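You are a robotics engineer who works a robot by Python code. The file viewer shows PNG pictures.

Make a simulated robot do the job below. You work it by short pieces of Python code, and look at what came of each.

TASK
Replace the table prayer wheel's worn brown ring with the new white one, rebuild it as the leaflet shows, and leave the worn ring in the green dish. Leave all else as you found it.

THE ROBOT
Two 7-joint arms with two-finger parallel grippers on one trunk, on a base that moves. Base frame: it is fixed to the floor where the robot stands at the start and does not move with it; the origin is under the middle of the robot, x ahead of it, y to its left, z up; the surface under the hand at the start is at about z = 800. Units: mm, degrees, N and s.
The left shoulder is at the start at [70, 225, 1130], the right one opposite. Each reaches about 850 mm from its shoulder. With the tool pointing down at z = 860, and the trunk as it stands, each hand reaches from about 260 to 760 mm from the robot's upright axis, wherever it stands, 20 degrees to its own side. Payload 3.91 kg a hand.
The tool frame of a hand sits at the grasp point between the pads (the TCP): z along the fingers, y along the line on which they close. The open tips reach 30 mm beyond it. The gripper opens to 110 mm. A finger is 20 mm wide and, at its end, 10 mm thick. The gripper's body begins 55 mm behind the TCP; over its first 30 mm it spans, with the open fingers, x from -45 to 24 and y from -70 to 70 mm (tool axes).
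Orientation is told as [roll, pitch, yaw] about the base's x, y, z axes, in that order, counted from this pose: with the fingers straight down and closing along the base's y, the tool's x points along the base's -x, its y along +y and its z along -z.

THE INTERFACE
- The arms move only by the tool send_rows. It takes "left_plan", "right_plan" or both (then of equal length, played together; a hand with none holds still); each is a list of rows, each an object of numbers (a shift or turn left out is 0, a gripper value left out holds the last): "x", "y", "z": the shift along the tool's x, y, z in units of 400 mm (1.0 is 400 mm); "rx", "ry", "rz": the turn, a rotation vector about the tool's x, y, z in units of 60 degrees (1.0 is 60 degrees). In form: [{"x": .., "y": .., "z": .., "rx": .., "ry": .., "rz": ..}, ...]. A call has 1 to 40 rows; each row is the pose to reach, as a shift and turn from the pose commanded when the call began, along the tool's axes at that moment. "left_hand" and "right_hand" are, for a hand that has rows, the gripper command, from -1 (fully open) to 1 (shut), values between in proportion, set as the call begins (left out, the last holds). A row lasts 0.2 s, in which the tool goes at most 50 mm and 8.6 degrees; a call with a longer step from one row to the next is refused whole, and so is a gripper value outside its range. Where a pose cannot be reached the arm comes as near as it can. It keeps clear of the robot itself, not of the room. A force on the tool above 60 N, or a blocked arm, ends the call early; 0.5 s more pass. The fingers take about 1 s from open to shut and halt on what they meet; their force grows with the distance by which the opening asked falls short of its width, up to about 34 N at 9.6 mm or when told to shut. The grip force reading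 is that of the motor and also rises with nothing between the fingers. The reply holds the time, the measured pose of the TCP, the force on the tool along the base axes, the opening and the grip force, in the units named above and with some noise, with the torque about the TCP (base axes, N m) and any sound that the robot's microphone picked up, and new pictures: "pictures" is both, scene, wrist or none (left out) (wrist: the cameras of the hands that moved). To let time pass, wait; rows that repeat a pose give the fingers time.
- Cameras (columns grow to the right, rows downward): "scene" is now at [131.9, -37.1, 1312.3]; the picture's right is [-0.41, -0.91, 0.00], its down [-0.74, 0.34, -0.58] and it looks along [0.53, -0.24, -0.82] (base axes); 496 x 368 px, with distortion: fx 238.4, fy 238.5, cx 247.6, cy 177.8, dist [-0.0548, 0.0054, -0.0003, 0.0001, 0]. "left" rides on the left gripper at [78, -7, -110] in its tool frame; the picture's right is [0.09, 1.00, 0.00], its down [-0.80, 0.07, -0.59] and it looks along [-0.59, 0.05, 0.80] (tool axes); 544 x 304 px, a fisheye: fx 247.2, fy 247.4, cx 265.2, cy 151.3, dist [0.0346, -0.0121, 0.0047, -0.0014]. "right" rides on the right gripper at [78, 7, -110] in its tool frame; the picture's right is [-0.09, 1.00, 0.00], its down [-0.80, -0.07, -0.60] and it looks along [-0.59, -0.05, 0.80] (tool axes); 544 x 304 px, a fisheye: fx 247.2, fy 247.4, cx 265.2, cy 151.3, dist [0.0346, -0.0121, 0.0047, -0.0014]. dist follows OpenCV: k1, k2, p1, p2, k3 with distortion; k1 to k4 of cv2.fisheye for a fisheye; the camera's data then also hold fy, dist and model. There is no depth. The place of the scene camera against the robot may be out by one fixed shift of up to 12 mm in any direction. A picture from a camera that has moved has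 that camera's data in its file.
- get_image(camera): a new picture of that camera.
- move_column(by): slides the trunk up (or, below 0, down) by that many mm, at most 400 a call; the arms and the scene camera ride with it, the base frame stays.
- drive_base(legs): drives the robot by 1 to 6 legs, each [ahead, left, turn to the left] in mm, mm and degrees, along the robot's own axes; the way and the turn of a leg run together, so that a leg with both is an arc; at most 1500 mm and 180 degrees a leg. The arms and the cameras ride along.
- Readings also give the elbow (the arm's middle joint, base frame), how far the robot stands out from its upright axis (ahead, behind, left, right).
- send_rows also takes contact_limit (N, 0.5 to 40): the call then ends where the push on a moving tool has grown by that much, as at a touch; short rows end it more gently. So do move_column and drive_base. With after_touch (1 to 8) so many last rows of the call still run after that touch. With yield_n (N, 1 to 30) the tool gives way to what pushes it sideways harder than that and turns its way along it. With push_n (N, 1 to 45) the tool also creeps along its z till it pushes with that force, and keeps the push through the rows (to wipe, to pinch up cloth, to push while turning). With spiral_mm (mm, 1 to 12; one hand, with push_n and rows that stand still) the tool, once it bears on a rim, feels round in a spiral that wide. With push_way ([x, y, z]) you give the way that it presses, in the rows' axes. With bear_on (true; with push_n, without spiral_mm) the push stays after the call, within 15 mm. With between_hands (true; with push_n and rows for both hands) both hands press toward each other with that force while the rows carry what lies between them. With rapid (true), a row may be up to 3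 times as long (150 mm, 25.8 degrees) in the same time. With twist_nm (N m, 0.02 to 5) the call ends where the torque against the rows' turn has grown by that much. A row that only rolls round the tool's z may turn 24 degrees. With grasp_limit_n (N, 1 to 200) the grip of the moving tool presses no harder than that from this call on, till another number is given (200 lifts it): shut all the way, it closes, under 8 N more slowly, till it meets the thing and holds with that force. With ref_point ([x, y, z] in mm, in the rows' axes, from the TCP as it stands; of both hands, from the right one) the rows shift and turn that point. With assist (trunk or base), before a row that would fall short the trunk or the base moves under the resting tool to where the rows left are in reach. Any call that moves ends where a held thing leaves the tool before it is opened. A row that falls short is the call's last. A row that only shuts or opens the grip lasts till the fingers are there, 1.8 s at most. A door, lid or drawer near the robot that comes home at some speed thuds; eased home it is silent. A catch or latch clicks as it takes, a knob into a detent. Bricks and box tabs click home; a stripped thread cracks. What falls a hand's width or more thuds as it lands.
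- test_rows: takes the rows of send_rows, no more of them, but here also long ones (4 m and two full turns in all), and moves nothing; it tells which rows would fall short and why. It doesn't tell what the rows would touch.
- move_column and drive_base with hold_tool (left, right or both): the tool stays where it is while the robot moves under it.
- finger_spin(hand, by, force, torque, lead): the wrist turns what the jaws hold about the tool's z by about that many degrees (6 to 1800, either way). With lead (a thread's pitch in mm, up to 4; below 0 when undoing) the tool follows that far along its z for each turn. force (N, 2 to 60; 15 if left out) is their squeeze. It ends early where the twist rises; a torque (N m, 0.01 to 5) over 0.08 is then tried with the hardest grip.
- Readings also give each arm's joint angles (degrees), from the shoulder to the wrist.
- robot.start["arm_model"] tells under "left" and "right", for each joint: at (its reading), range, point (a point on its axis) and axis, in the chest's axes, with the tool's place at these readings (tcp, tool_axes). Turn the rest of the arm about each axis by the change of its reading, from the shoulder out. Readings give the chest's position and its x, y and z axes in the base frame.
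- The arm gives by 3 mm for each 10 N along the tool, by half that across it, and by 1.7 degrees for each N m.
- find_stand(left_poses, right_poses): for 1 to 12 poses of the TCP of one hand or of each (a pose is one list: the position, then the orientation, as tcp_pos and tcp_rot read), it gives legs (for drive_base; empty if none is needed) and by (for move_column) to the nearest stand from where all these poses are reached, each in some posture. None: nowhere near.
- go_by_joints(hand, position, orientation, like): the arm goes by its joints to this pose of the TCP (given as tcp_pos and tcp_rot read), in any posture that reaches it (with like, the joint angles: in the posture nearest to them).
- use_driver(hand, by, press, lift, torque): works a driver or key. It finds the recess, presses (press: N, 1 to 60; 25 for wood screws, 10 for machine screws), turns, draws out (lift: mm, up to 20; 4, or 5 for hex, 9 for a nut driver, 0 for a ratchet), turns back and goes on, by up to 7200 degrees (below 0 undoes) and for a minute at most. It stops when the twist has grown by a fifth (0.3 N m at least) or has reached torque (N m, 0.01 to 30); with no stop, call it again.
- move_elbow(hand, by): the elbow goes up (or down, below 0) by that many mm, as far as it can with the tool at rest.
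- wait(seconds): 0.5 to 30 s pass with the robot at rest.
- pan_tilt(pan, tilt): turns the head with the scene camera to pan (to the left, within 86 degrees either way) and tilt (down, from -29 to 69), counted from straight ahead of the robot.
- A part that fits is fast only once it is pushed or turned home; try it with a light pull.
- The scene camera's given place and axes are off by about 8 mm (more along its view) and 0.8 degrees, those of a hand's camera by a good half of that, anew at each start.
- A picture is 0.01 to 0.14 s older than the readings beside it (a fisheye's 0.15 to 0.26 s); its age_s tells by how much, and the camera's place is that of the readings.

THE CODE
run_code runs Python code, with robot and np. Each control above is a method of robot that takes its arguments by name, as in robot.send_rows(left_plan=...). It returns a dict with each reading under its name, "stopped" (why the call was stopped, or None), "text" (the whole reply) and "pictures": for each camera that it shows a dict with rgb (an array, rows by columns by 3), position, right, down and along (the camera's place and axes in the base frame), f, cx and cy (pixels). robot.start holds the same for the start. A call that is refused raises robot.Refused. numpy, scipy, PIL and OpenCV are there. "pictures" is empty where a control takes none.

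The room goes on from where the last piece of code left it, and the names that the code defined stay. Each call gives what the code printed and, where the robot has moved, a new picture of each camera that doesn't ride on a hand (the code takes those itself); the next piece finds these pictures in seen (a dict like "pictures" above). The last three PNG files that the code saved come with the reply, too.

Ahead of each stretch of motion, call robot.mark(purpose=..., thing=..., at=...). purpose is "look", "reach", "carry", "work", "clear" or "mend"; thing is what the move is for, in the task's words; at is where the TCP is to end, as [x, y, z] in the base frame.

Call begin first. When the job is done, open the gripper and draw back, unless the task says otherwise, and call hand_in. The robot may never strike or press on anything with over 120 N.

Request:
begin()

```text
The code runs in /workdir/runs/start0.
clock: 0.0
left_tcp_pos: [372.6, 55.7, 1021.4]
left_tcp_rot: [0.1, 0.0, 0.0]
left_contact_force: [0.3, -0.5, -0.7]
left_torque: [0.02, 0.0, 0.01]
left_gripper_width: 109.9
left_finger_force: 0.0
left_joint angles: [148.0, 21.2, -119.7, 120.5, -57.0, 42.9, -172.2]
left_elbow: [228.9, 316.7, 1366.6]
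right_tcp_pos: [374.8, -349.1, 993.0]
right_tcp_rot: [0.1, 0.1, 0.0]
right_contact_force: [0.3, -1.0, 0.3]
right_torque: [-0.01, 0.0, 0.01]
right_gripper_width: 110.1
right_finger_force: 0.2
right_joint angles: [-7.7, 121.2, 18.3, 122.9, -79.1, 30.3, 133.0]
right_elbow: [111.4, -478.2, 1285.8]
trunk travel left (down, up): [-625.0, 315.0]
robot x, y, heading: [-1.4, 1.3, -0.0]
stands out: [427.0, 265.0, 387.0, 561.0]
chest position: [1.8, -1.5, 1130.0]
chest axes: [[1.0, 0.0, -0.003], [0.0, 1.0, 0.0013], [0.003, -0.0013, 1.0]]
head pan, tilt: [-24.5, 54.5]
at 0 s; pictures: scene
```

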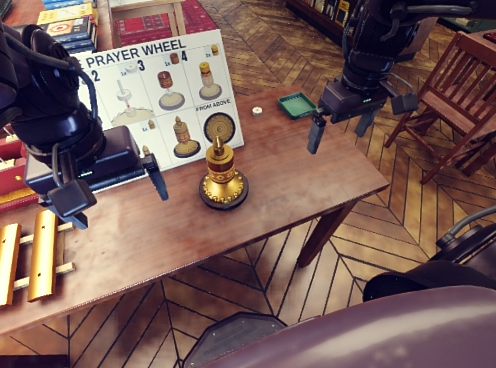

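```python
from PIL import Image
import cv2, json
print({k:(v if k not in('pictures','arm_model','text') else '...') for k,v in robot.start.items()})
print(robot.start['arm_model'])
def save(p,name,s=2):
    im=Image.fromarray(p['rgb']); im=im.resize((im.width*s,im.height*s),Image.LANCZOS); im.save(name)
P={}
for c in ['scene','left','right']:
    r=robot.get_image(camera=c)
    p=r['pictures'][c]; P[c]=p
    print({k:v for k,v in p.items() if k!='rgb'})
    save(p,c+'.png',3 if c=='scene' else 2)
```

```text
{'stopped': None, 'text': '...', 'clock': 0.0, 'left_tcp_pos': [372.6, 55.7, 1021.4], 'left_tcp_rot': [0.1, 0.0, 0.0], 'left_contact_force': [0.3, -0.5, -0.7], 'left_torque': [0.02, 0.0, 0.01], 'left_gripper_width': 109.9, 'left_finger_force': 0.0, 'left_joint angles': [148.0, 21.2, -119.7, 120.5, -57.0, 42.9, -172.2], 'left_elbow': [228.9, 316.7, 1366.6], 'right_tcp_pos': [374.8, -349.1, 993.0], 'right_tcp_rot': [0.1, 0.1, 0.0], 'right_contact_force': [0.3, -1.0, 0.3], 'right_torque': [-0.01, 0.0, 0.01], 'right_gripper_width': 110.1, 'right_finger_force': 0.2, 'right_joint angles': [-7.7, 121.2, 18.3, 122.9, -79.1, 30.3, 133.0], 'right_elbow': [111.4, -478.2, 1285.8], 'trunk travel left (down, up)': [-625.0, 315.0], 'robot x, y, heading': [-1.4, 1.3, -0.0], 'stands out': [427.0, 265.0, 387.0, 561.0], 'chest position': [1.8, -1.5, 1130.0], 'chest axes': [[1.0, 0.0, -0.003], [0.0, 1.0, 0.0013], [0.003, -0.0013, 1.0]], 'head pan, tilt': [-24.5, 54.5], 'pictures': '...', 'arm_model': '...'}
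{'left': {'at': [147.99, 21.22, -119.71, 120.53, -56.98, 42.94, -172.16], 'range': [[-66.0, 170.0], [-23.0, 147.0], [-147.0, 147.0], [2.0, 144.0], [-84.0, 84.0], [-115.0, 115.0], [-172.0, 172.0]], 'point': [[66.6, 156.4, 0.2], [66.6, 226.4, 0.1], [110.8, 259.1, 71.3], [225.9, 319.1, 237.7], [313.1, 65.8, 138.4], [364.0, 58.8, 83.8], [364.3, 58.7, 28.8]], 'axis': [[0.0, -1.0, 0.0013], [-0.8495, 0.0007, 0.5276], [-0.4918, -0.3629, -0.7915], [0.6433, 0.4612, -0.6112], [-0.7217, 0.0988, -0.6851], [0.1362, 0.9907, -0.0007], [-0.0052, 0.0014, 1.0]], 'slides': [False, False, False, False, False, False, False], 'tcp': [365.0, 58.5, -106.2], 'tool_axes': [[-1.0, -0.0001, -0.0052], [-0.0001, 1.0, -0.0014], [0.0052, -0.0014, -1.0]]}, 'right': {'at': [-7.67, 121.17, 18.25, 122.85, -79.09, 30.32, 133.03], 'range': [[-66.0, 170.0], [-23.0, 147.0], [-147.0, 147.0], [2.0, 144.0], [-84.0, 84.0], [-115.0, 115.0], [-172.0, 172.0]], 'point': [[66.6, -153.6, 0.6], [66.6, -223.6, 0.7], [72.7, -300.5, 47.0], [106.4, -476.8, 157.8], [341.5, -318.4, 122.3], [367.6, -346.1, 57.8], [367.9, -346.2, 2.8]], 'axis': [[0.0, -1.0, 0.0013], [-0.9914, 0.0002, 0.1305], [0.0675, -0.855, 0.5142], [-0.2045, 0.4926, 0.8459], [0.5865, -0.6302, 0.5087], [0.7309, 0.6825, 0.0029], [0.0052, -0.0013, -1.0]], 'slides': [False, False, False, False, False, False, False], 'tcp': [368.6, -346.4, -132.2], 'tool_axes': [[-1.0, -0.0001, -0.0052], [-0.0001, 1.0, -0.0013], [0.0052, -0.0013, -1.0]]}}
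{'position': array([ 131.9,  -37.1, 1312.3]), 'right': array([-4.141e-01, -9.102e-01,  1.000e-04]), 'down': array([-0.743 ,  0.3379, -0.5777]), 'along': array([ 0.5258, -0.2393, -0.8163]), 'f': 238.4, 'cx': 247.6, 'cy': 177.8, 'fy': 238.5, 'dist': array([-0.0548,  0.0054, -0.0003,  0.0001,  0.    ]), 'model': 'radial', 'age_s': 0.016}
{'position': array([ 293.6,   49.8, 1131.3]), 'right': array([-0.0885,  0.9961,  0.001 ]), 'down': array([0.8024, 0.0707, 0.5927]), 'along': array([ 0.5902,  0.0533, -0.8055]), 'f': 247.2, 'cx': 265.2, 'cy': 151.3, 'fy': 247.4, 'dist': array([ 0.0346, -0.0121,  0.0047, -0.0014]), 'model': 'fisheye', 'age_s': 0.234}
{'position': array([ 297.3, -343.1, 1105.2]), 'right': array([8.810e-02, 9.961e-01, 4.000e-04]), 'down': array([ 0.8018, -0.0711,  0.5933]), 'along': array([ 0.5911, -0.0519, -0.805 ]), 'f': 247.2, 'cx': 265.2, 'cy': 151.3, 'fy': 247.4, 'dist': array([ 0.0346, -0.0121,  0.0047, -0.0014]), 'model': 'fisheye', 'age_s': 0.186}
at 0 s; pictures: scene.png, left.png, right.png
```

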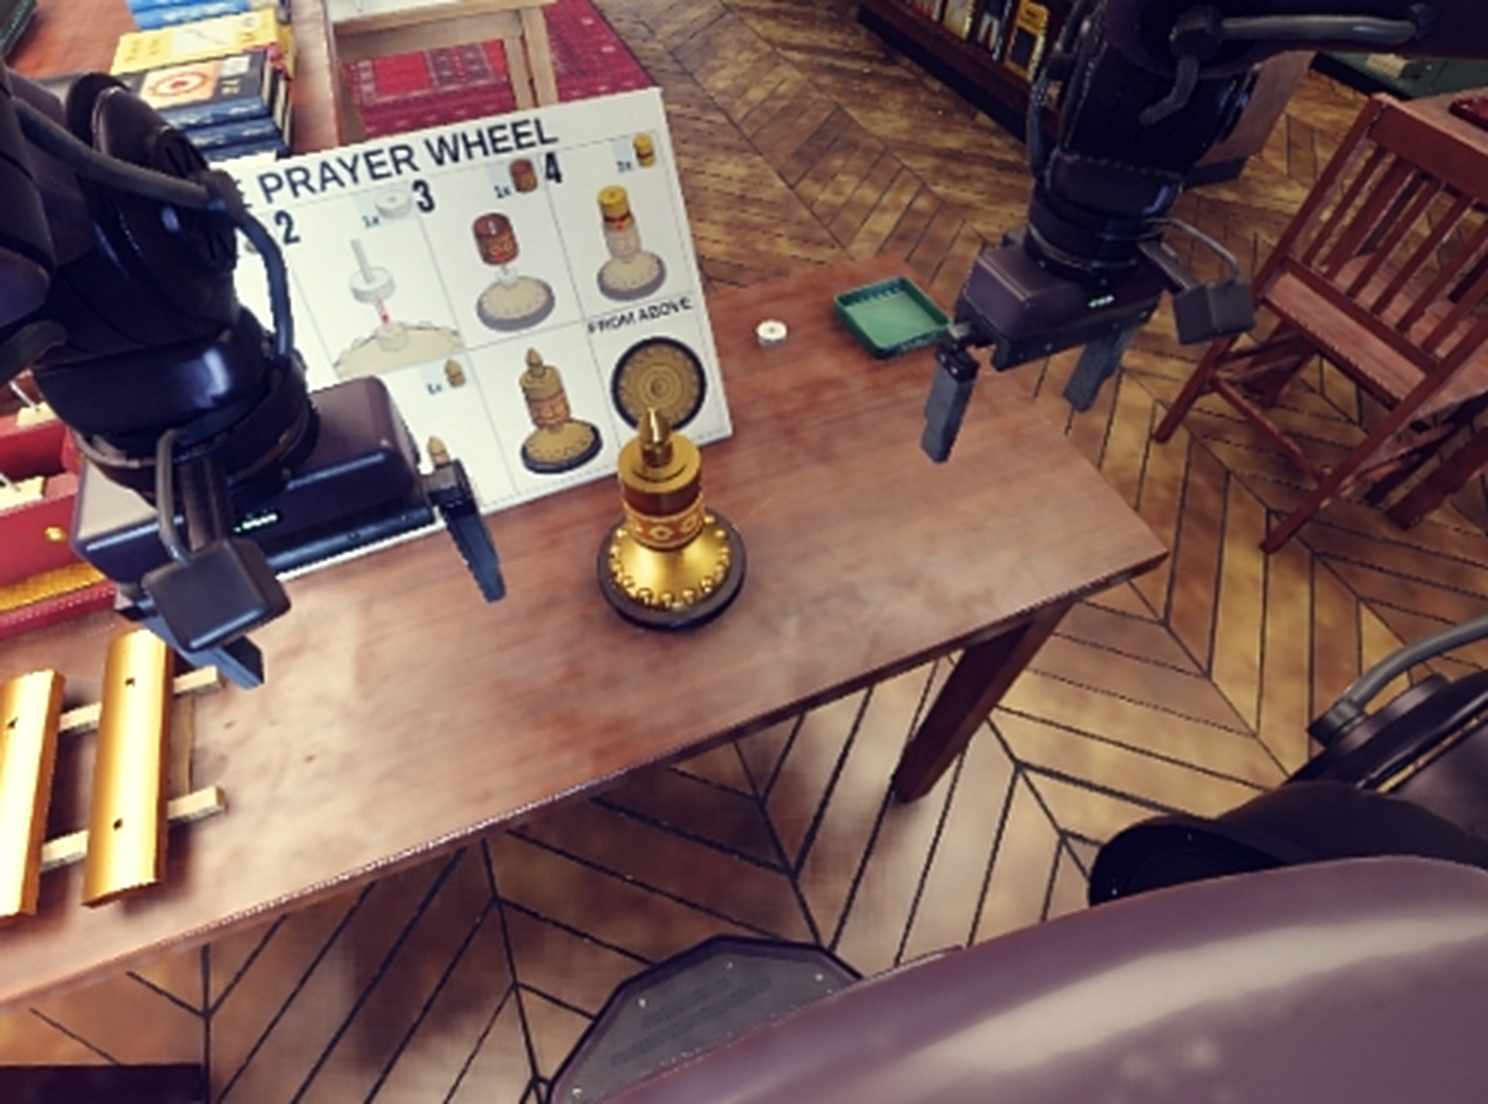

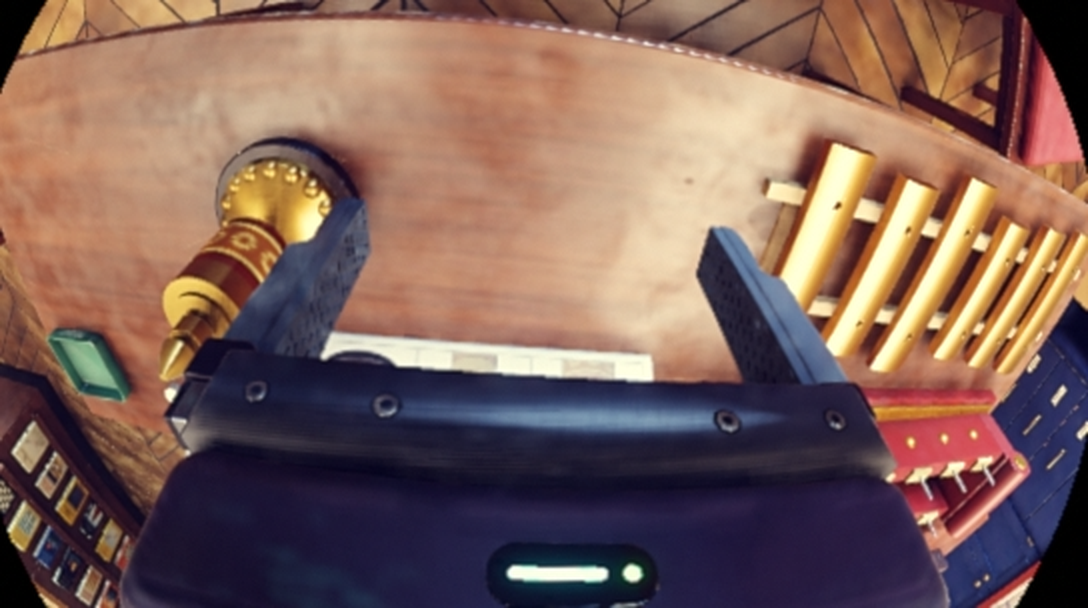

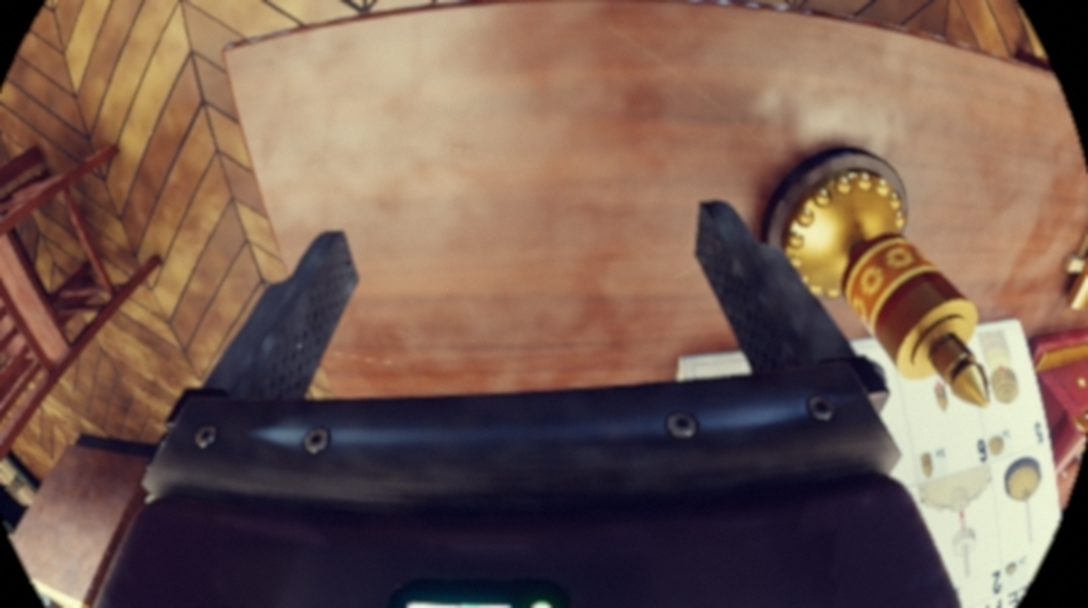

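```python
def avg(c,n=6):
    ims=[];
    for i in range(n):
        p=robot.get_image(camera=c)['pictures'][c]; ims.append(p['rgb'].astype(float))
    p=dict(p); p['rgb']=np.clip(np.mean(ims,0),0,255).astype(np.uint8); return p
def crop(p,box,name,s=6,rot=0):
    im=Image.fromarray(p['rgb']).crop(box); im=im.resize((im.width*s,im.height*s),Image.BICUBIC)
    if rot: im=im.rotate(rot,expand=True)
    im.save(name)
for c in ['scene','left','right']: P[c]=avg(c)
crop(P['scene'],(70,20,260,220),'a.png',7)
crop(P['right'],(400,130,544,304),'b.png',7,180)
crop(P['scene'],(230,70,330,140),'c.png',10)
```

```text
at 0 s; pictures: a.png, b.png, c.png
```

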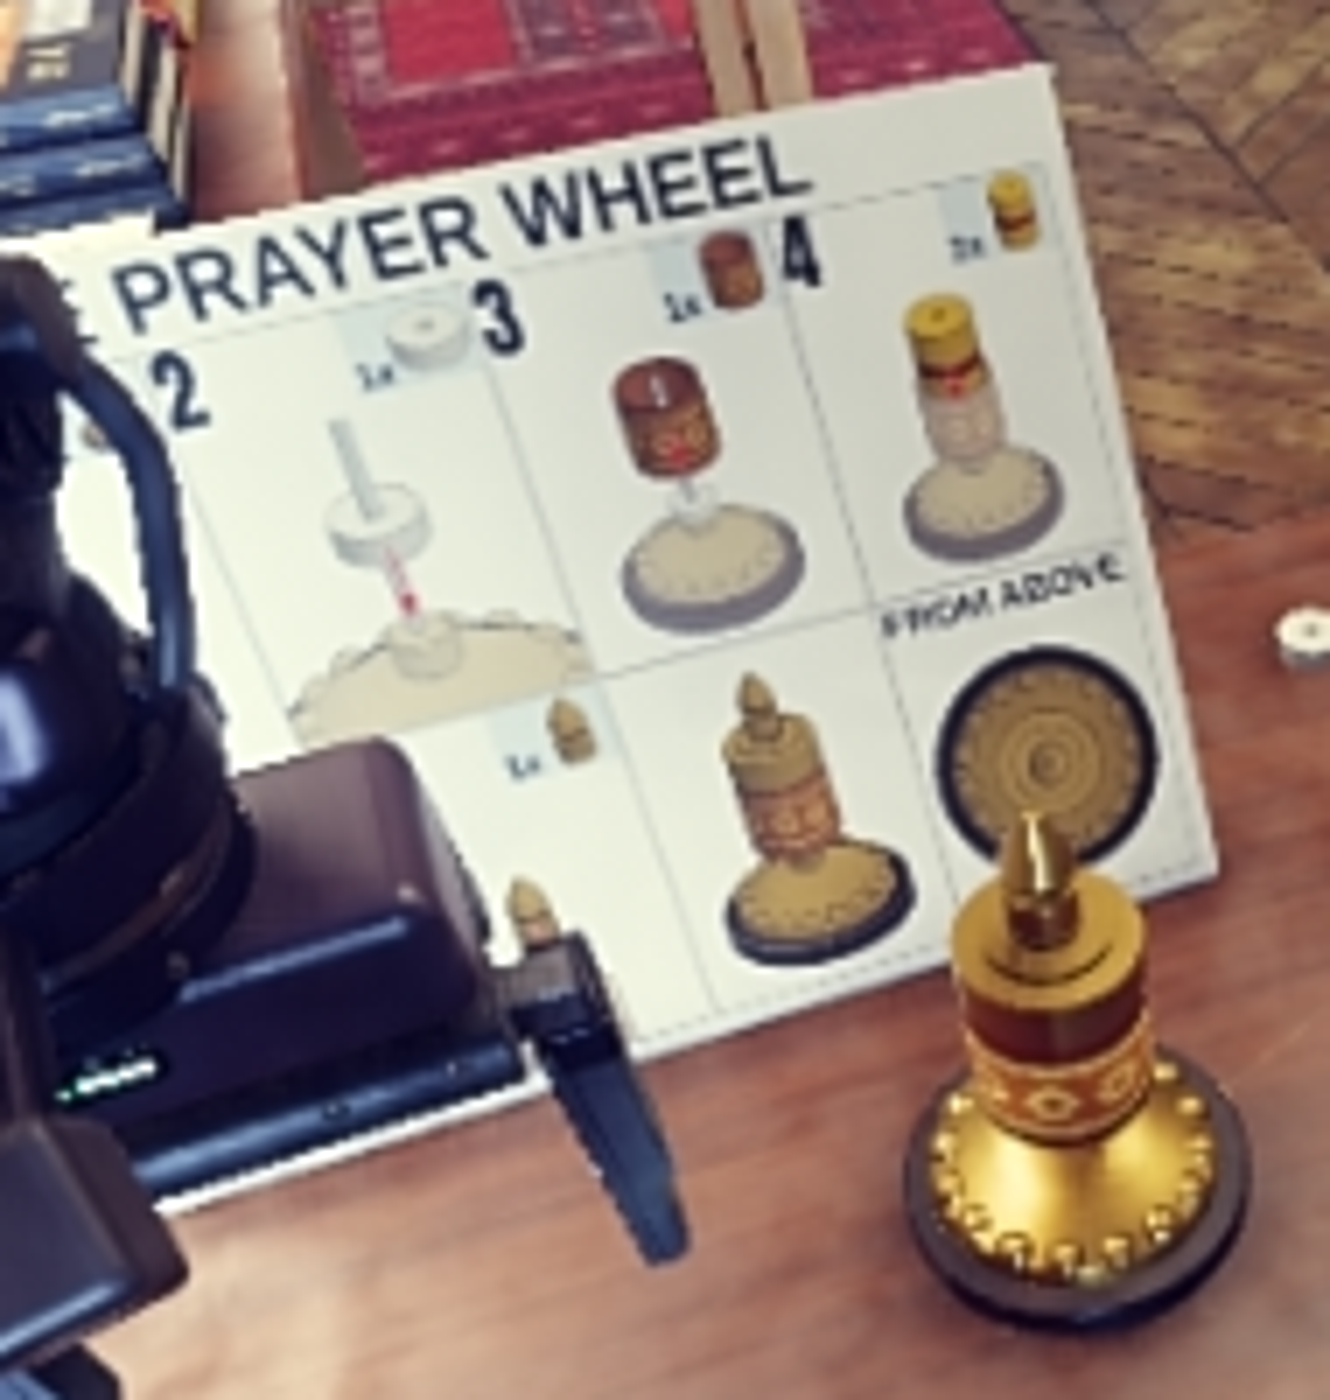

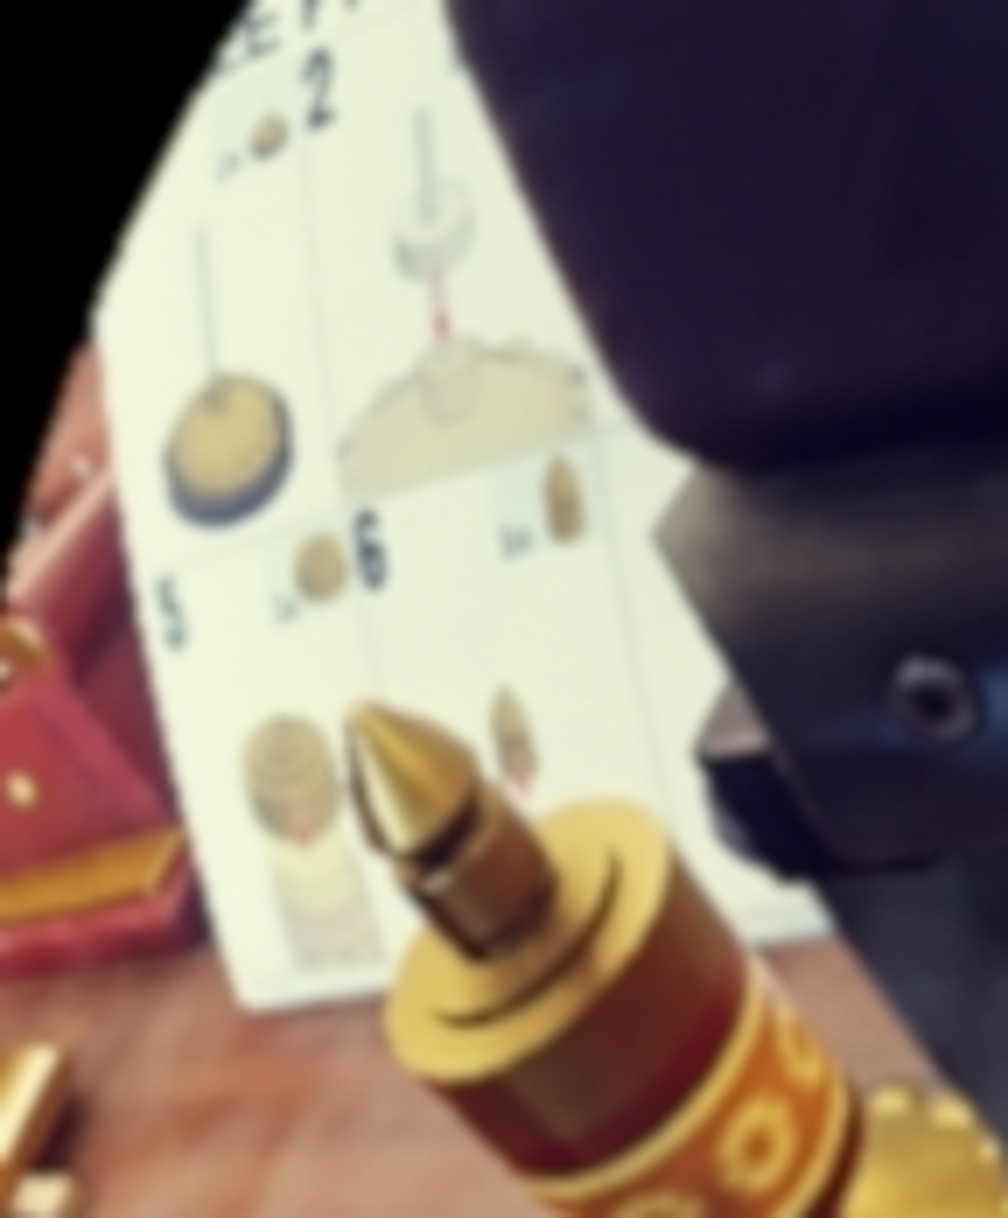

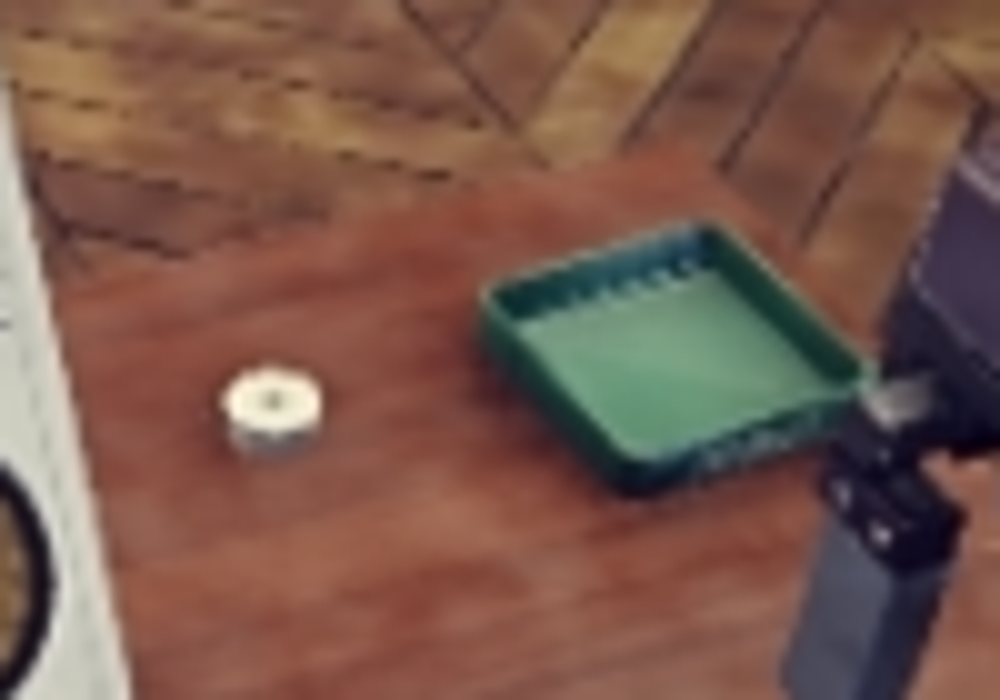

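```python
from scipy.spatial.transform import Rotation as Rot
from scipy.optimize import least_squares
def Kmat(p): return np.array([[p['f'],0,p['cx']],[0,p['fy'],p['cy']],[0,0,1.]])
def Rcam(p):
    M=np.array([p['right'],p['down'],p['along']],float).T
    u,s,vt=np.linalg.svd(M); return u@vt
def ray(p,uv):
    a=np.array(uv,float).reshape(1,1,2)
    if p['model']=='fisheye': n=cv2.fisheye.undistortPoints(a,Kmat(p),np.array(p['dist'],float))[0,0]
    else: n=cv2.undistortPoints(a,Kmat(p),np.array(p['dist'],float))[0,0]
    d=Rcam(p)@np.array([n[0],n[1],1.]); return np.array(p['position'],float),d/np.linalg.norm(d)
def proj(p,X):
    X=np.atleast_2d(np.array(X,float)); c=(X-p['position'])@Rcam(p)
    if p['model']=='fisheye':
        r=np.hypot(c[:,0],c[:,1]); th=np.arctan2(r,c[:,2]); k=p['dist']
        td=th*(1+k[0]*th**2+k[1]*th**4+k[2]*th**6+k[3]*th**8)
        return np.stack([p['f']*td*c[:,0]/np.maximum(r,1e-9)+p['cx'],p['fy']*td*c[:,1]/np.maximum(r,1e-9)+p['cy']],1)
    return cv2.projectPoints(c.reshape(-1,1,3),np.zeros(3),np.zeros(3),Kmat(p),np.array(p['dist'],float))[0][:,0]
def onz(p,uv,z):
    o,d=ray(p,uv); return o+d*(z-o[2])/d[2]
def tri(obs):
    A=np.zeros((3,3));b=np.zeros(3);rs=[ray(p,uv) for p,uv in obs]
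    for o,d in rs:
        M=np.eye(3)-np.outer(d,d);A+=M;b+=M@o
    X=np.linalg.solve(A,b); return X,[round(float(np.linalg.norm(np.cross(X-o,d))),1) for o,d in rs]
np.set_printoptions(precision=1,suppress=True)
print(tri([(P['scene'],(217.1,135.7)),(P['right'],(492.3,203.3)),(P['left'],(82.5,189))]))
print(tri([(P['right'],(492.3,203.3)),(P['left'],(82.5,189))]))
for n,uv in dict(base=(224,190),ring=(257,110),dish=(297,105),dishA=(278,100),dishB=(300,92),dishC=(317,108),dishD=(293,118),tc=(389,184),tc2=(299,84),tfront=(100,305),lf1=(244,145),lf2=(93,193)).items():
    print(n,onz(P['scene'],uv,800))
print('corner',tri([(P['scene'],(389,184)),(P['right'],(112.5,24))]))
crop(P['scene'],(190,125,260,220),'a.png',12)
crop(P['right'],(370,60,510,215),'b.png',7)
crop(P['left'],(60,60,200,215),'c.png',7)
```

```text
(array([ 464.2, -122.6,  986.3]), [5.8, 5.9, 0.3])
(array([ 466.4, -123.5,  988.2]), [3.0, 3.0])
base [ 452.2 -116.9  800. ]
ring [ 699.4 -329.6  800. ]
dish [ 667.6 -464.8  800. ]
dishA [ 717.8 -419.   800. ]
dishB [ 726.4 -513.5  800. ]
dishC [ 626.7 -518.3  800. ]
dishD [ 616.  -418.1  800. ]
tc [ 289.4 -518.1  800. ]
tc2 [ 770.2 -536.7  800. ]
tfront [303.4 203.3 800. ]
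lf1 [ 573.  -226.3  800. ]
lf2 [583.1 195.2 800. ]
corner (array([ 302.1, -570.5,  750.2]), [5.4, 5.4])
at 0 s; pictures: a.png, b.png, c.png
```

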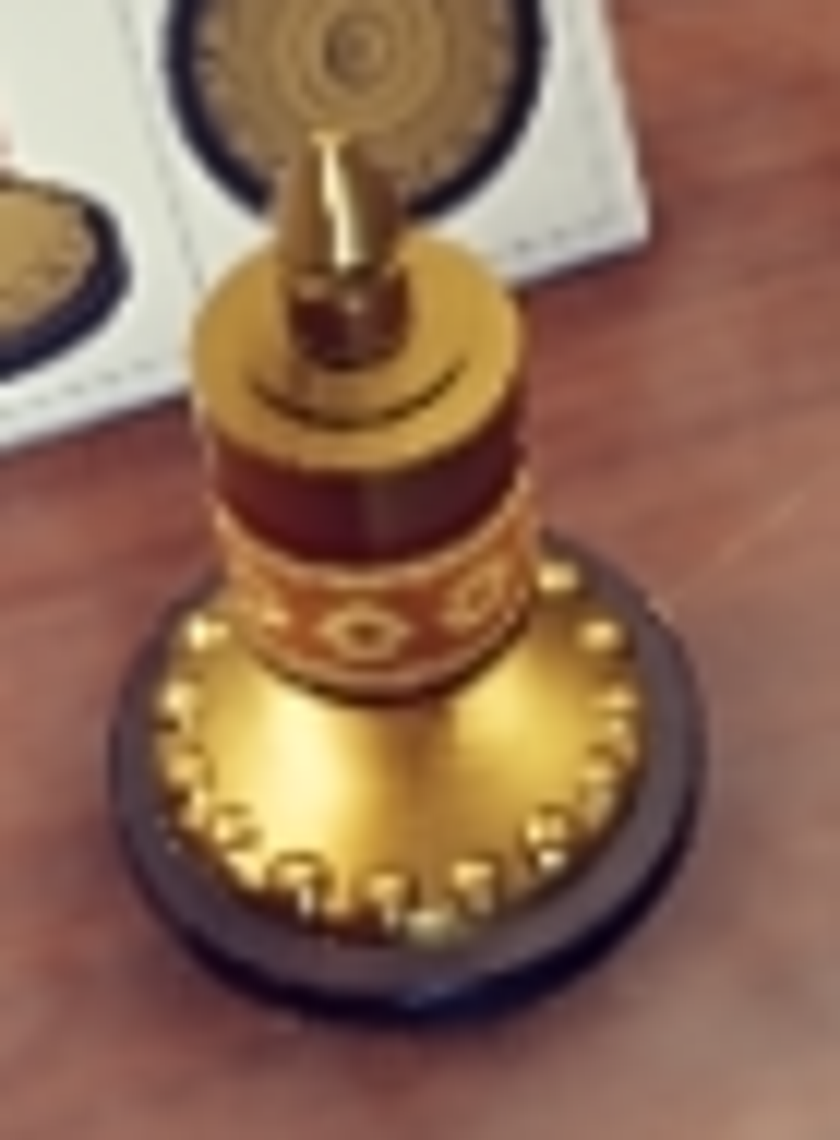

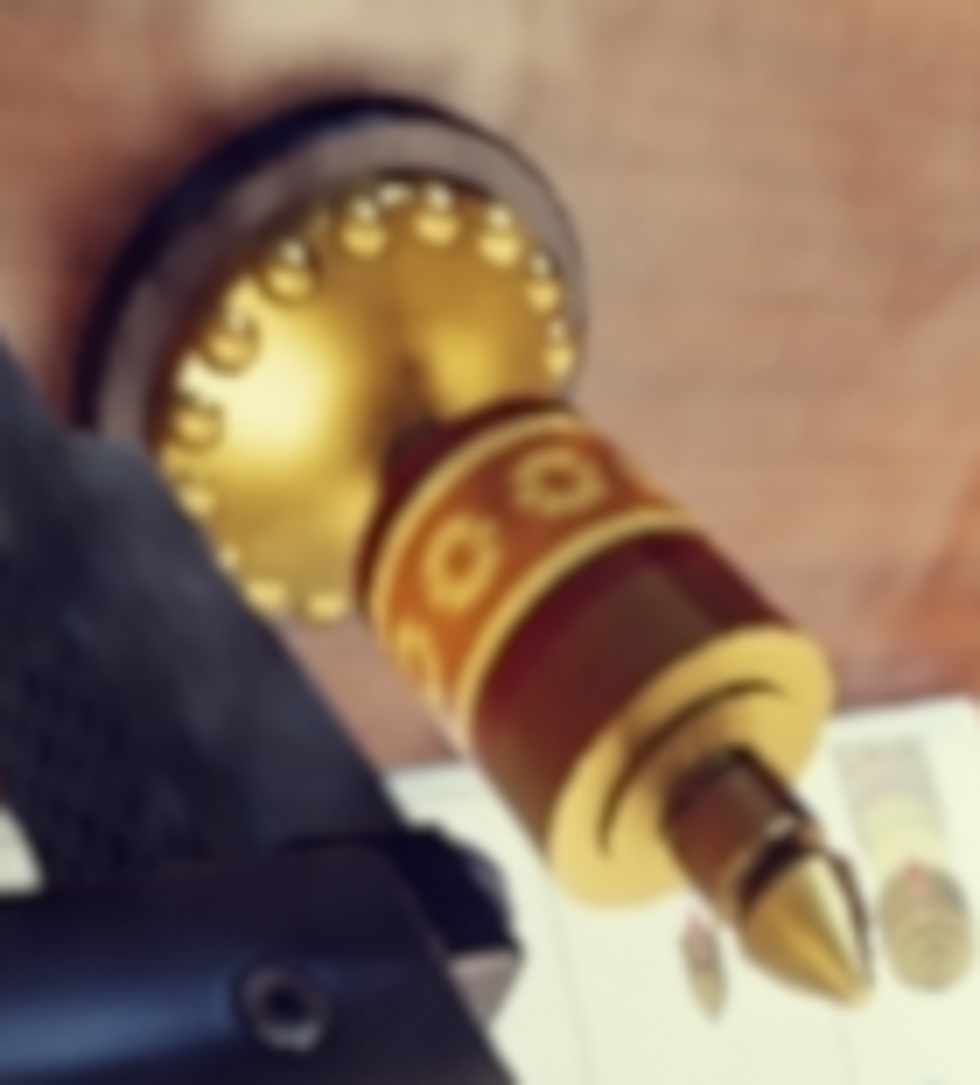

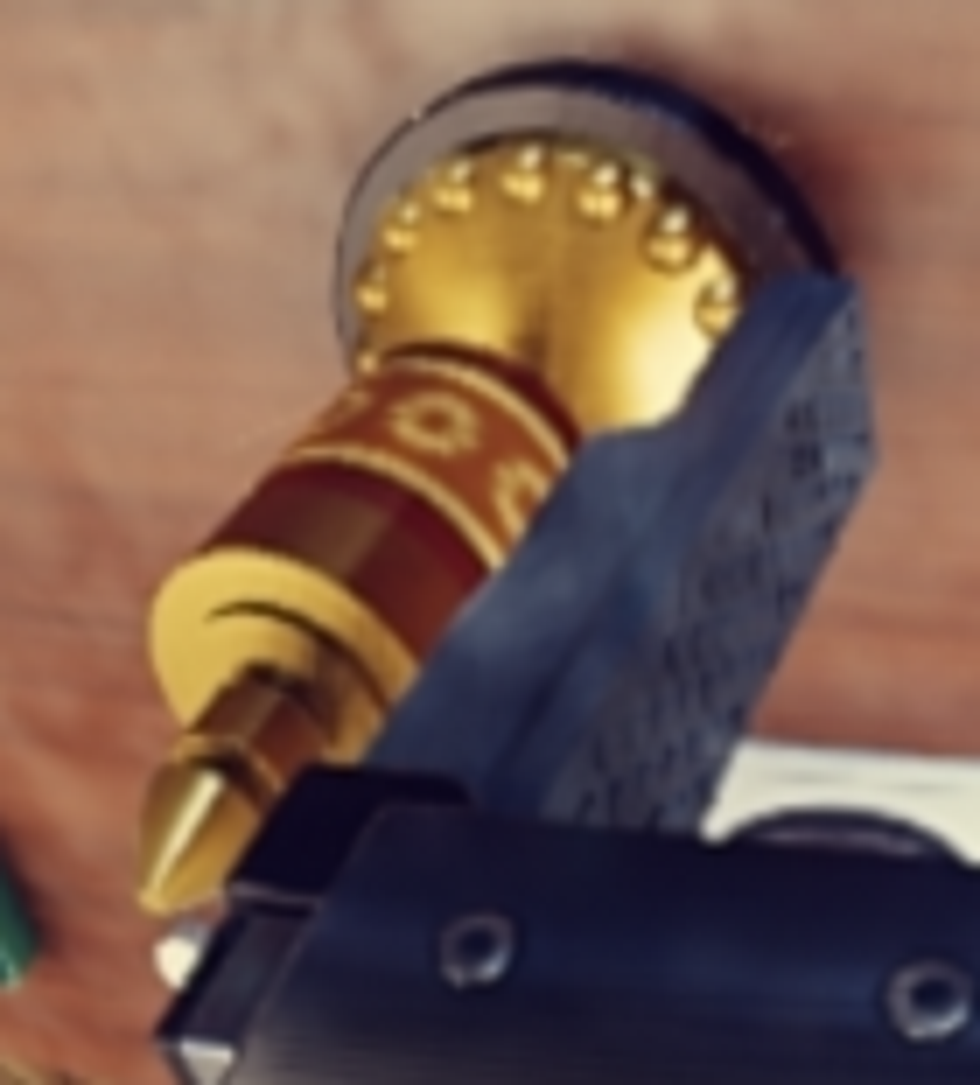

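```python
def uncrop(pts,org,s): return (np.array(pts,float)+0.5)/s-0.5+np.array(org)
def circ(c,r,z,n=360):
    t=np.linspace(0,2*np.pi,n,endpoint=False); return np.stack([c[0]+r*np.cos(t),c[1]+r*np.sin(t),np.full(n,z)],1)
def cres(p,pts,c,r,z):
    # signed mm distance on the plane, scaled to approx px
    out=[]
    for uv in pts:
        X=onz(p,uv,z); v=X[:2]-c; Y=np.r_[c+v/np.linalg.norm(v)*r,z]
        t=np.array([-v[1],v[0],0])/np.linalg.norm(v)
        a,b=proj(p,[Y,Y+t*0.5]); tt=(b-a)/np.linalg.norm(b-a); e=uv-a
        out.append(e[0]*tt[1]-e[1]*tt[0])
    return np.array(out)
lidpts={'scene':uncrop([(193,350),(205,290),(250,245),(430,232),(490,265),(525,335),(500,415),(440,458),(360,472),(270,455),(215,410)],(190,125),12),
'right':uncrop([(550,860),(575,780),(640,700),(720,645),(790,628),(830,670),(825,730),(790,780),(680,890),(600,907)],(370,60),7),
'left':uncrop([(150,630),(175,570),(230,550),(300,567),(370,620),(415,670),(160,680),(190,725)],(60,60),7)}
basepts={'scene':uncrop([(110,770),(135,660),(190,590),(560,530),(640,590),(705,750),(670,860),(560,950),(400,985),(250,945),(140,850)],(190,125),12),
'right':uncrop([(100,420),(130,310),(200,210),(300,140),(400,115),(480,135),(550,200),(585,300),(575,380)],(370,60),7),
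'left':uncrop([(335,260),(360,180),(440,100),(540,82),(640,103),(740,170),(805,260)],(60,60),7)}
for nm,pts,x0 in [('lid',lidpts,[464,-122,27,930]),('base',basepts,[464,-122,60,810])]:
    for cs in (['scene','right','left'],['right','left']):
        s=least_squares(lambda x:np.concatenate([cres(P[c],pts[c],x[:2],x[2],x[3]) for c in cs]),x0)
        print(nm,cs,s.x,np.std(s.fun))
```

```text
lid ['scene', 'right', 'left'] [ 463.5 -122.9   29.7  938.9] 1.9712387237886524
lid ['right', 'left'] [ 465.2 -123.5   30.   939.4] 0.9849393987024471
base ['scene', 'right', 'left'] [ 463.4 -123.8   61.8  812.1] 1.327736862415025
base ['right', 'left'] [ 464.8 -125.4   62.6  813.9] 0.4215107988306321
at 0 s; pictures: none, as the robot has not moved
```

```python
r=robot.get_image(camera='scene'); print(r.keys()); print(r['text'])
R0=np.diag([-1.,1,-1])
def rpy2R(rpy): return Rot.from_euler('xyz',rpy,degrees=True).as_matrix()@R0
def R2rpy(R): return Rot.from_matrix(R@R0).as_euler('xyz',degrees=True)
AM=robot.start['arm_model']
CH=np.array(robot.start['chest position']); CA=np.array(robot.start['chest axes']).T
def fk(h,q,allp=False):
    m=AM[h]; R=np.eye(3); t=np.zeros(3); pts=[]
    for i in range(7):
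        a=np.array(m['axis'][i]); a/=np.linalg.norm(a); p=np.array(m['point'][i])
        pts.append(CH+CA@(R@p+t))
        Ri=Rot.from_rotvec(a*np.radians(q[i]-m['at'][i])).as_matrix()
        t=t+R@(p-Ri@p); R=R@Ri
    X=CH+CA@(R@np.array(m['tcp'])+t); RR=CA@R@np.array(m['tool_axes']).T
    return (X,RR,np.array(pts)) if allp else (X,RR)
print(fk('left',AM['left']['at']))
# leaflet plane
print('BL left',onz(P['left'],(326,177),800),' right',onz(P['right'],(509,160),800),'BR',onz(P['right'],(339.5,178),800),onz(P['scene'],(244,145),800))
```

```text
dict_keys(['stopped', 'text', 'taken', 'pictures'])
taken
(array([ 366.5,   57.1, 1022.8]), array([[-1., -0.,  0.],
       [-0.,  1., -0.],
       [-0., -0., -1.]]))
BL left [585.1 188.7 800. ]  right [596.5 199.7 800. ] BR [ 589.6 -240.2  800. ] [ 573.  -226.3  800. ]
at 0 s; pictures: none, as the robot has not moved
```

```python
o,d=ray(P['scene'],(220,29.3)); print('TR',o+d*(-228-o[1])/d[1])
def ik(h,X,R,q0,w=0.02):
    rg=np.array(AM[h]['range'])
    def f(q):
        x,r=fk(h,q); return np.r_[x-X,np.degrees(Rot.from_matrix(r@R.T).as_rotvec())*3,w*(q-q0)]
    s=least_squares(f,np.clip(q0,rg[:,0]+.01,rg[:,1]-.01),bounds=(rg[:,0],rg[:,1]))
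    return s.x,np.linalg.norm(s.fun[:6])
def Rtilt(az,tilt):
    # fingers lean toward azimuth az by tilt; camera on the upper (far) side
    return Rot.from_euler('z',az,degrees=True).as_matrix()@Rot.from_euler('y',-tilt,degrees=True).as_matrix()@np.diag([1.,-1,-1])
print(Rtilt(0,33), R2rpy(Rtilt(0,33)))
qr=np.array([10,90,0,110,0,0,-47.])
for X,az in [((450,-123,940),0),((450,-123,940),30),((450,-123,875),30),((450,-123,875),0),((690,-330,825),0),((690,-330,825),30),((660,-465,830),0),((450,-300,840),0),((450,-300,840),30)]:
    q,e=ik('right',np.array(X,float),Rtilt(az,33),qr); print(X,az,q,round(e,1),fk('right',q,True)[2][3])
ql=np.array(AM['left']['at'])
for yaw in (0,30,60,90):
    q,e=ik('left',np.array([465,-123,985.]),rpy2R([0,0,yaw]),ql); print(yaw,q,round(e,1),fk('left',q,True)[2][3])
```

```text
TR [ 708.9 -228.  1065.2]
[[ 0.8  0.   0.5]
 [ 0.  -1.   0. ]
 [ 0.5  0.  -0.8]] [  0.  33. 180.]
(450, -123, 940) 0 [-48.6 147.   56.1 131.7 -62.8 -13.5   3.3] 0.1 [ 271.4 -374.5 1294. ]
(450, -123, 940) 30 [-29.2 147.   27.5 133.9 -24.9  -4.6 -34.5] 0.0 [ 209.  -380.7 1345.6]
(450, -123, 875) 30 [ 47.2  51.  -47.4 127.  -80.2 -34.3 -64.4] 0.0 [ 224.5 -448.9 1003.9]
(450, -123, 875) 0 [ 88.3  41.7 -92.8 126.5 -84.  -36.2  -6.5] 0.1 [ 305.3 -409.9 1122.3]
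(690, -330, 825) 0 [ 55.5  41.9 -44.8  66.1 -58.8 -34.2 -95.4] 0.0 [ 268.  -415.1 1010.1]
(690, -330, 825) 30 [  63.9   43.2  -54.2   54.3  -62.4   -8.9 -123.3] 0.1 [ 280.  -418.4 1039.6]
(660, -465, 830) 0 [  53.7   53.8  -41.7   60.8  -59.1  -21.5 -105.7] 0.0 [ 228.7 -459.2 1030.8]
(450, -300, 840) 0 [ 16.4  76.8 -25.2 127.8 -61.9 -35.1 -60.2] 0.0 [ 107.4 -515.2 1061.6]
(450, -300, 840) 30 [-23.9 115.5  -5.6 124.7 -19.   -3.1 -80.1] 0.0 [ 138.3 -496.6 1238.7]
0 [ 134.1  -16.9 -125.7   75.4  -49.6   52.3 -172. ] 0.0 [ 279.5  122.1 1318.1]
30 [ 130.3  -15.9 -121.1   73.   -58.9   49.  -148.3] 0.0 [ 291.7  126.4 1305.8]
60 [ 127.   -15.1 -117.1   70.8  -66.    45.6 -122.9] 0.0 [ 301.5  129.3 1294.4]
90 [ 124.1  -14.6 -113.5   68.9  -71.6   42.2  -96.5] 0.0 [ 309.4  131.4 1283.8]
at 0 s; pictures: none, as the robot has not moved
```

```python
from scipy.spatial.transform import Slerp
from scipy.ndimage import gaussian_filter1d
CMD={'left':(np.array(robot.start['left_tcp_pos']),rpy2R([0.05,0,0])),'right':(np.array(robot.start['right_tcp_pos']),rpy2R([0.05,0.05,0]))}
LAST=dict(robot.start)
def G(w): return float(np.clip(1-2*w/110,-1,1))
def meas(h,r=None):
    r=r or LAST; return np.array(r[h+'_tcp_pos']),rpy2R(r[h+'_tcp_rot'])
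def dense(h,wps,v,w,blend):
    # wps: (X,R[,v]) ; returns dense samples on a time base
    pts=[CMD[h]]+[(np.array(a[0],float),a[1]) for a in wps]
    T=[0]
    for i,(a,b) in enumerate(zip(pts[:-1],pts[1:])):
        vv=wps[i][2] if len(wps[i])>2 else v
        T.append(T[-1]+max(np.linalg.norm(b[0]-a[0])/vv,np.degrees(Rot.from_matrix(a[1].T@b[1]).magnitude())/w,1e-3))
    dt=0.01; pad=blend*2.0
    t=np.arange(-pad,T[-1]+pad+dt,dt); tc=np.clip(t,0,T[-1])
    X=np.stack([np.interp(tc,T,[p[0][k] for p in pts]) for k in range(3)],1)
    Q=Slerp(T,Rot.from_matrix([p[1] for p in pts]))(tc).as_quat()
    for i in range(1,len(Q)):
        if Q[i]@Q[i-1]<0: Q[i]*=-1
    X=gaussian_filter1d(X,blend/dt,axis=0,mode='nearest',truncate=2.0); Q=gaussian_filter1d(Q,blend/dt,axis=0,mode='nearest',truncate=2.0)
    return t-t[0],X,Q
def plan(h,wps,v=170,w=38,blend=0.15,n=None):
    t,X,Q=dense(h,wps,v,w,blend)
    n=n or int(np.ceil((t[-1]-0.1)/0.2))
    idx=np.round(np.linspace(0,len(t)-1,n+1)[1:]).astype(int)
    return [(X[i],Rot.from_quat(Q[i]).as_matrix()) for i in idx]
def torows(h,poses):
    X0,Rr=CMD[h]; rows=[]; prev=np.zeros(3)
    for X,R in poses:
        d=Rr.T@(X-X0)/400; rv=Rot.from_matrix(Rr.T@R).as_rotvec(); a=np.linalg.norm(rv)
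        if a>1e-6:
            alt=rv*(a-2*np.pi)/a
            if np.linalg.norm(alt-prev)<np.linalg.norm(rv-prev): rv=alt
        prev=rv; q=np.degrees(rv)/60
        rows.append(dict(x=float(d[0]),y=float(d[1]),z=float(d[2]),rx=float(q[0]),ry=float(q[1]),rz=float(q[2])))
    return rows
def report(r,hs=('left','right')):
    print('t',r.get('clock'),'stopped:',r['stopped'])
    for h in hs:
        print(' ',h,'pos',r[h+'_tcp_pos'],'rot',r[h+'_tcp_rot'],'F',r[h+'_contact_force'],'T',r[h+'_torque'],'w',r[h+'_gripper_width'],'gf',r[h+'_finger_force'],'q',r[h+'_joint angles'],'d(meas-cmd)',meas(h,r)[0]-CMD[h][0])
    known=('clock','left_','right_','trunk','robot x','stands','chest','head')
    for l in r['text'].split('\n'):
        if not l.startswith(known) or 'mean' in l: print('  >',l)
def go(left=None,right=None,lg=None,rg=None,test=False,**kw):
    global LAST
    pl={h:list(p) for h,p in (('left',left),('right',right)) if p}
    n=max(len(p) for p in pl.values())
    for p in pl.values(): p+= [p[-1]]*(n-len(p))
    a={h+'_plan':torows(h,p) for h,p in pl.items()}
    if test:
        r=robot.test_rows(**a); print(n,'rows:',r['text']); return r
    if lg is not None: a['left_hand']=G(lg)
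    if rg is not None: a['right_hand']=G(rg)
    r=robot.send_rows(**a,**kw); LAST=r
    for h,p in pl.items():
        CMD[h]=p[-1] if not r['stopped'] else meas(h,r)
    report(r,tuple(pl)); return r
RL=rpy2R([0,0,10])
pl=plan('left',[((410,-20,1040),rpy2R([0,0,5])),((465,-123,1040),RL)])
go(left=pl,test=True)
robot.mark(purpose='reach',thing="prayer wheel's finial",at=[465,-123,1040])
r=go(left=pl,lg=50)
L1=avg('left'); R1=avg('right'); S1=avg('scene')
crop(L1,(0,0,544,304),'a.png',3,180); crop(R1,(300,0,544,304),'b.png',4,180)
```

```text
9 rows: left hand would fall short: row 8, 9 (row 8: the arm would meet the robot's body; short by 8.0 mm and 0.0 degrees; the last pose is in reach with the trunk moved by 100.0 mm; with assist the robot looks for a place from which the rows are in reach)
t 2.9 stopped: None
  left pos [455.4, -112.8, 1038.1] rot [0.0, 0.2, 9.5] F [0.1, -0.3, 0.0] T [-0.02, 0.0, -0.02] w 50.4 gf 0.2 q [139.1, -12.7, -120.4, 77.1, -57.8, 55.4, -167.5] d(meas-cmd) [-9.6 10.2 -1.9]
  > left hand out of reach, approached as far as the arm can: row 8 (row 8: the arm would meet the robot's body; short by 8.0 mm and 0.0 degrees)
  > left joints allow a turn about the tool's z of: [0.0, -350.0]
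at 3 s; pictures: scene, a.png, b.png
```

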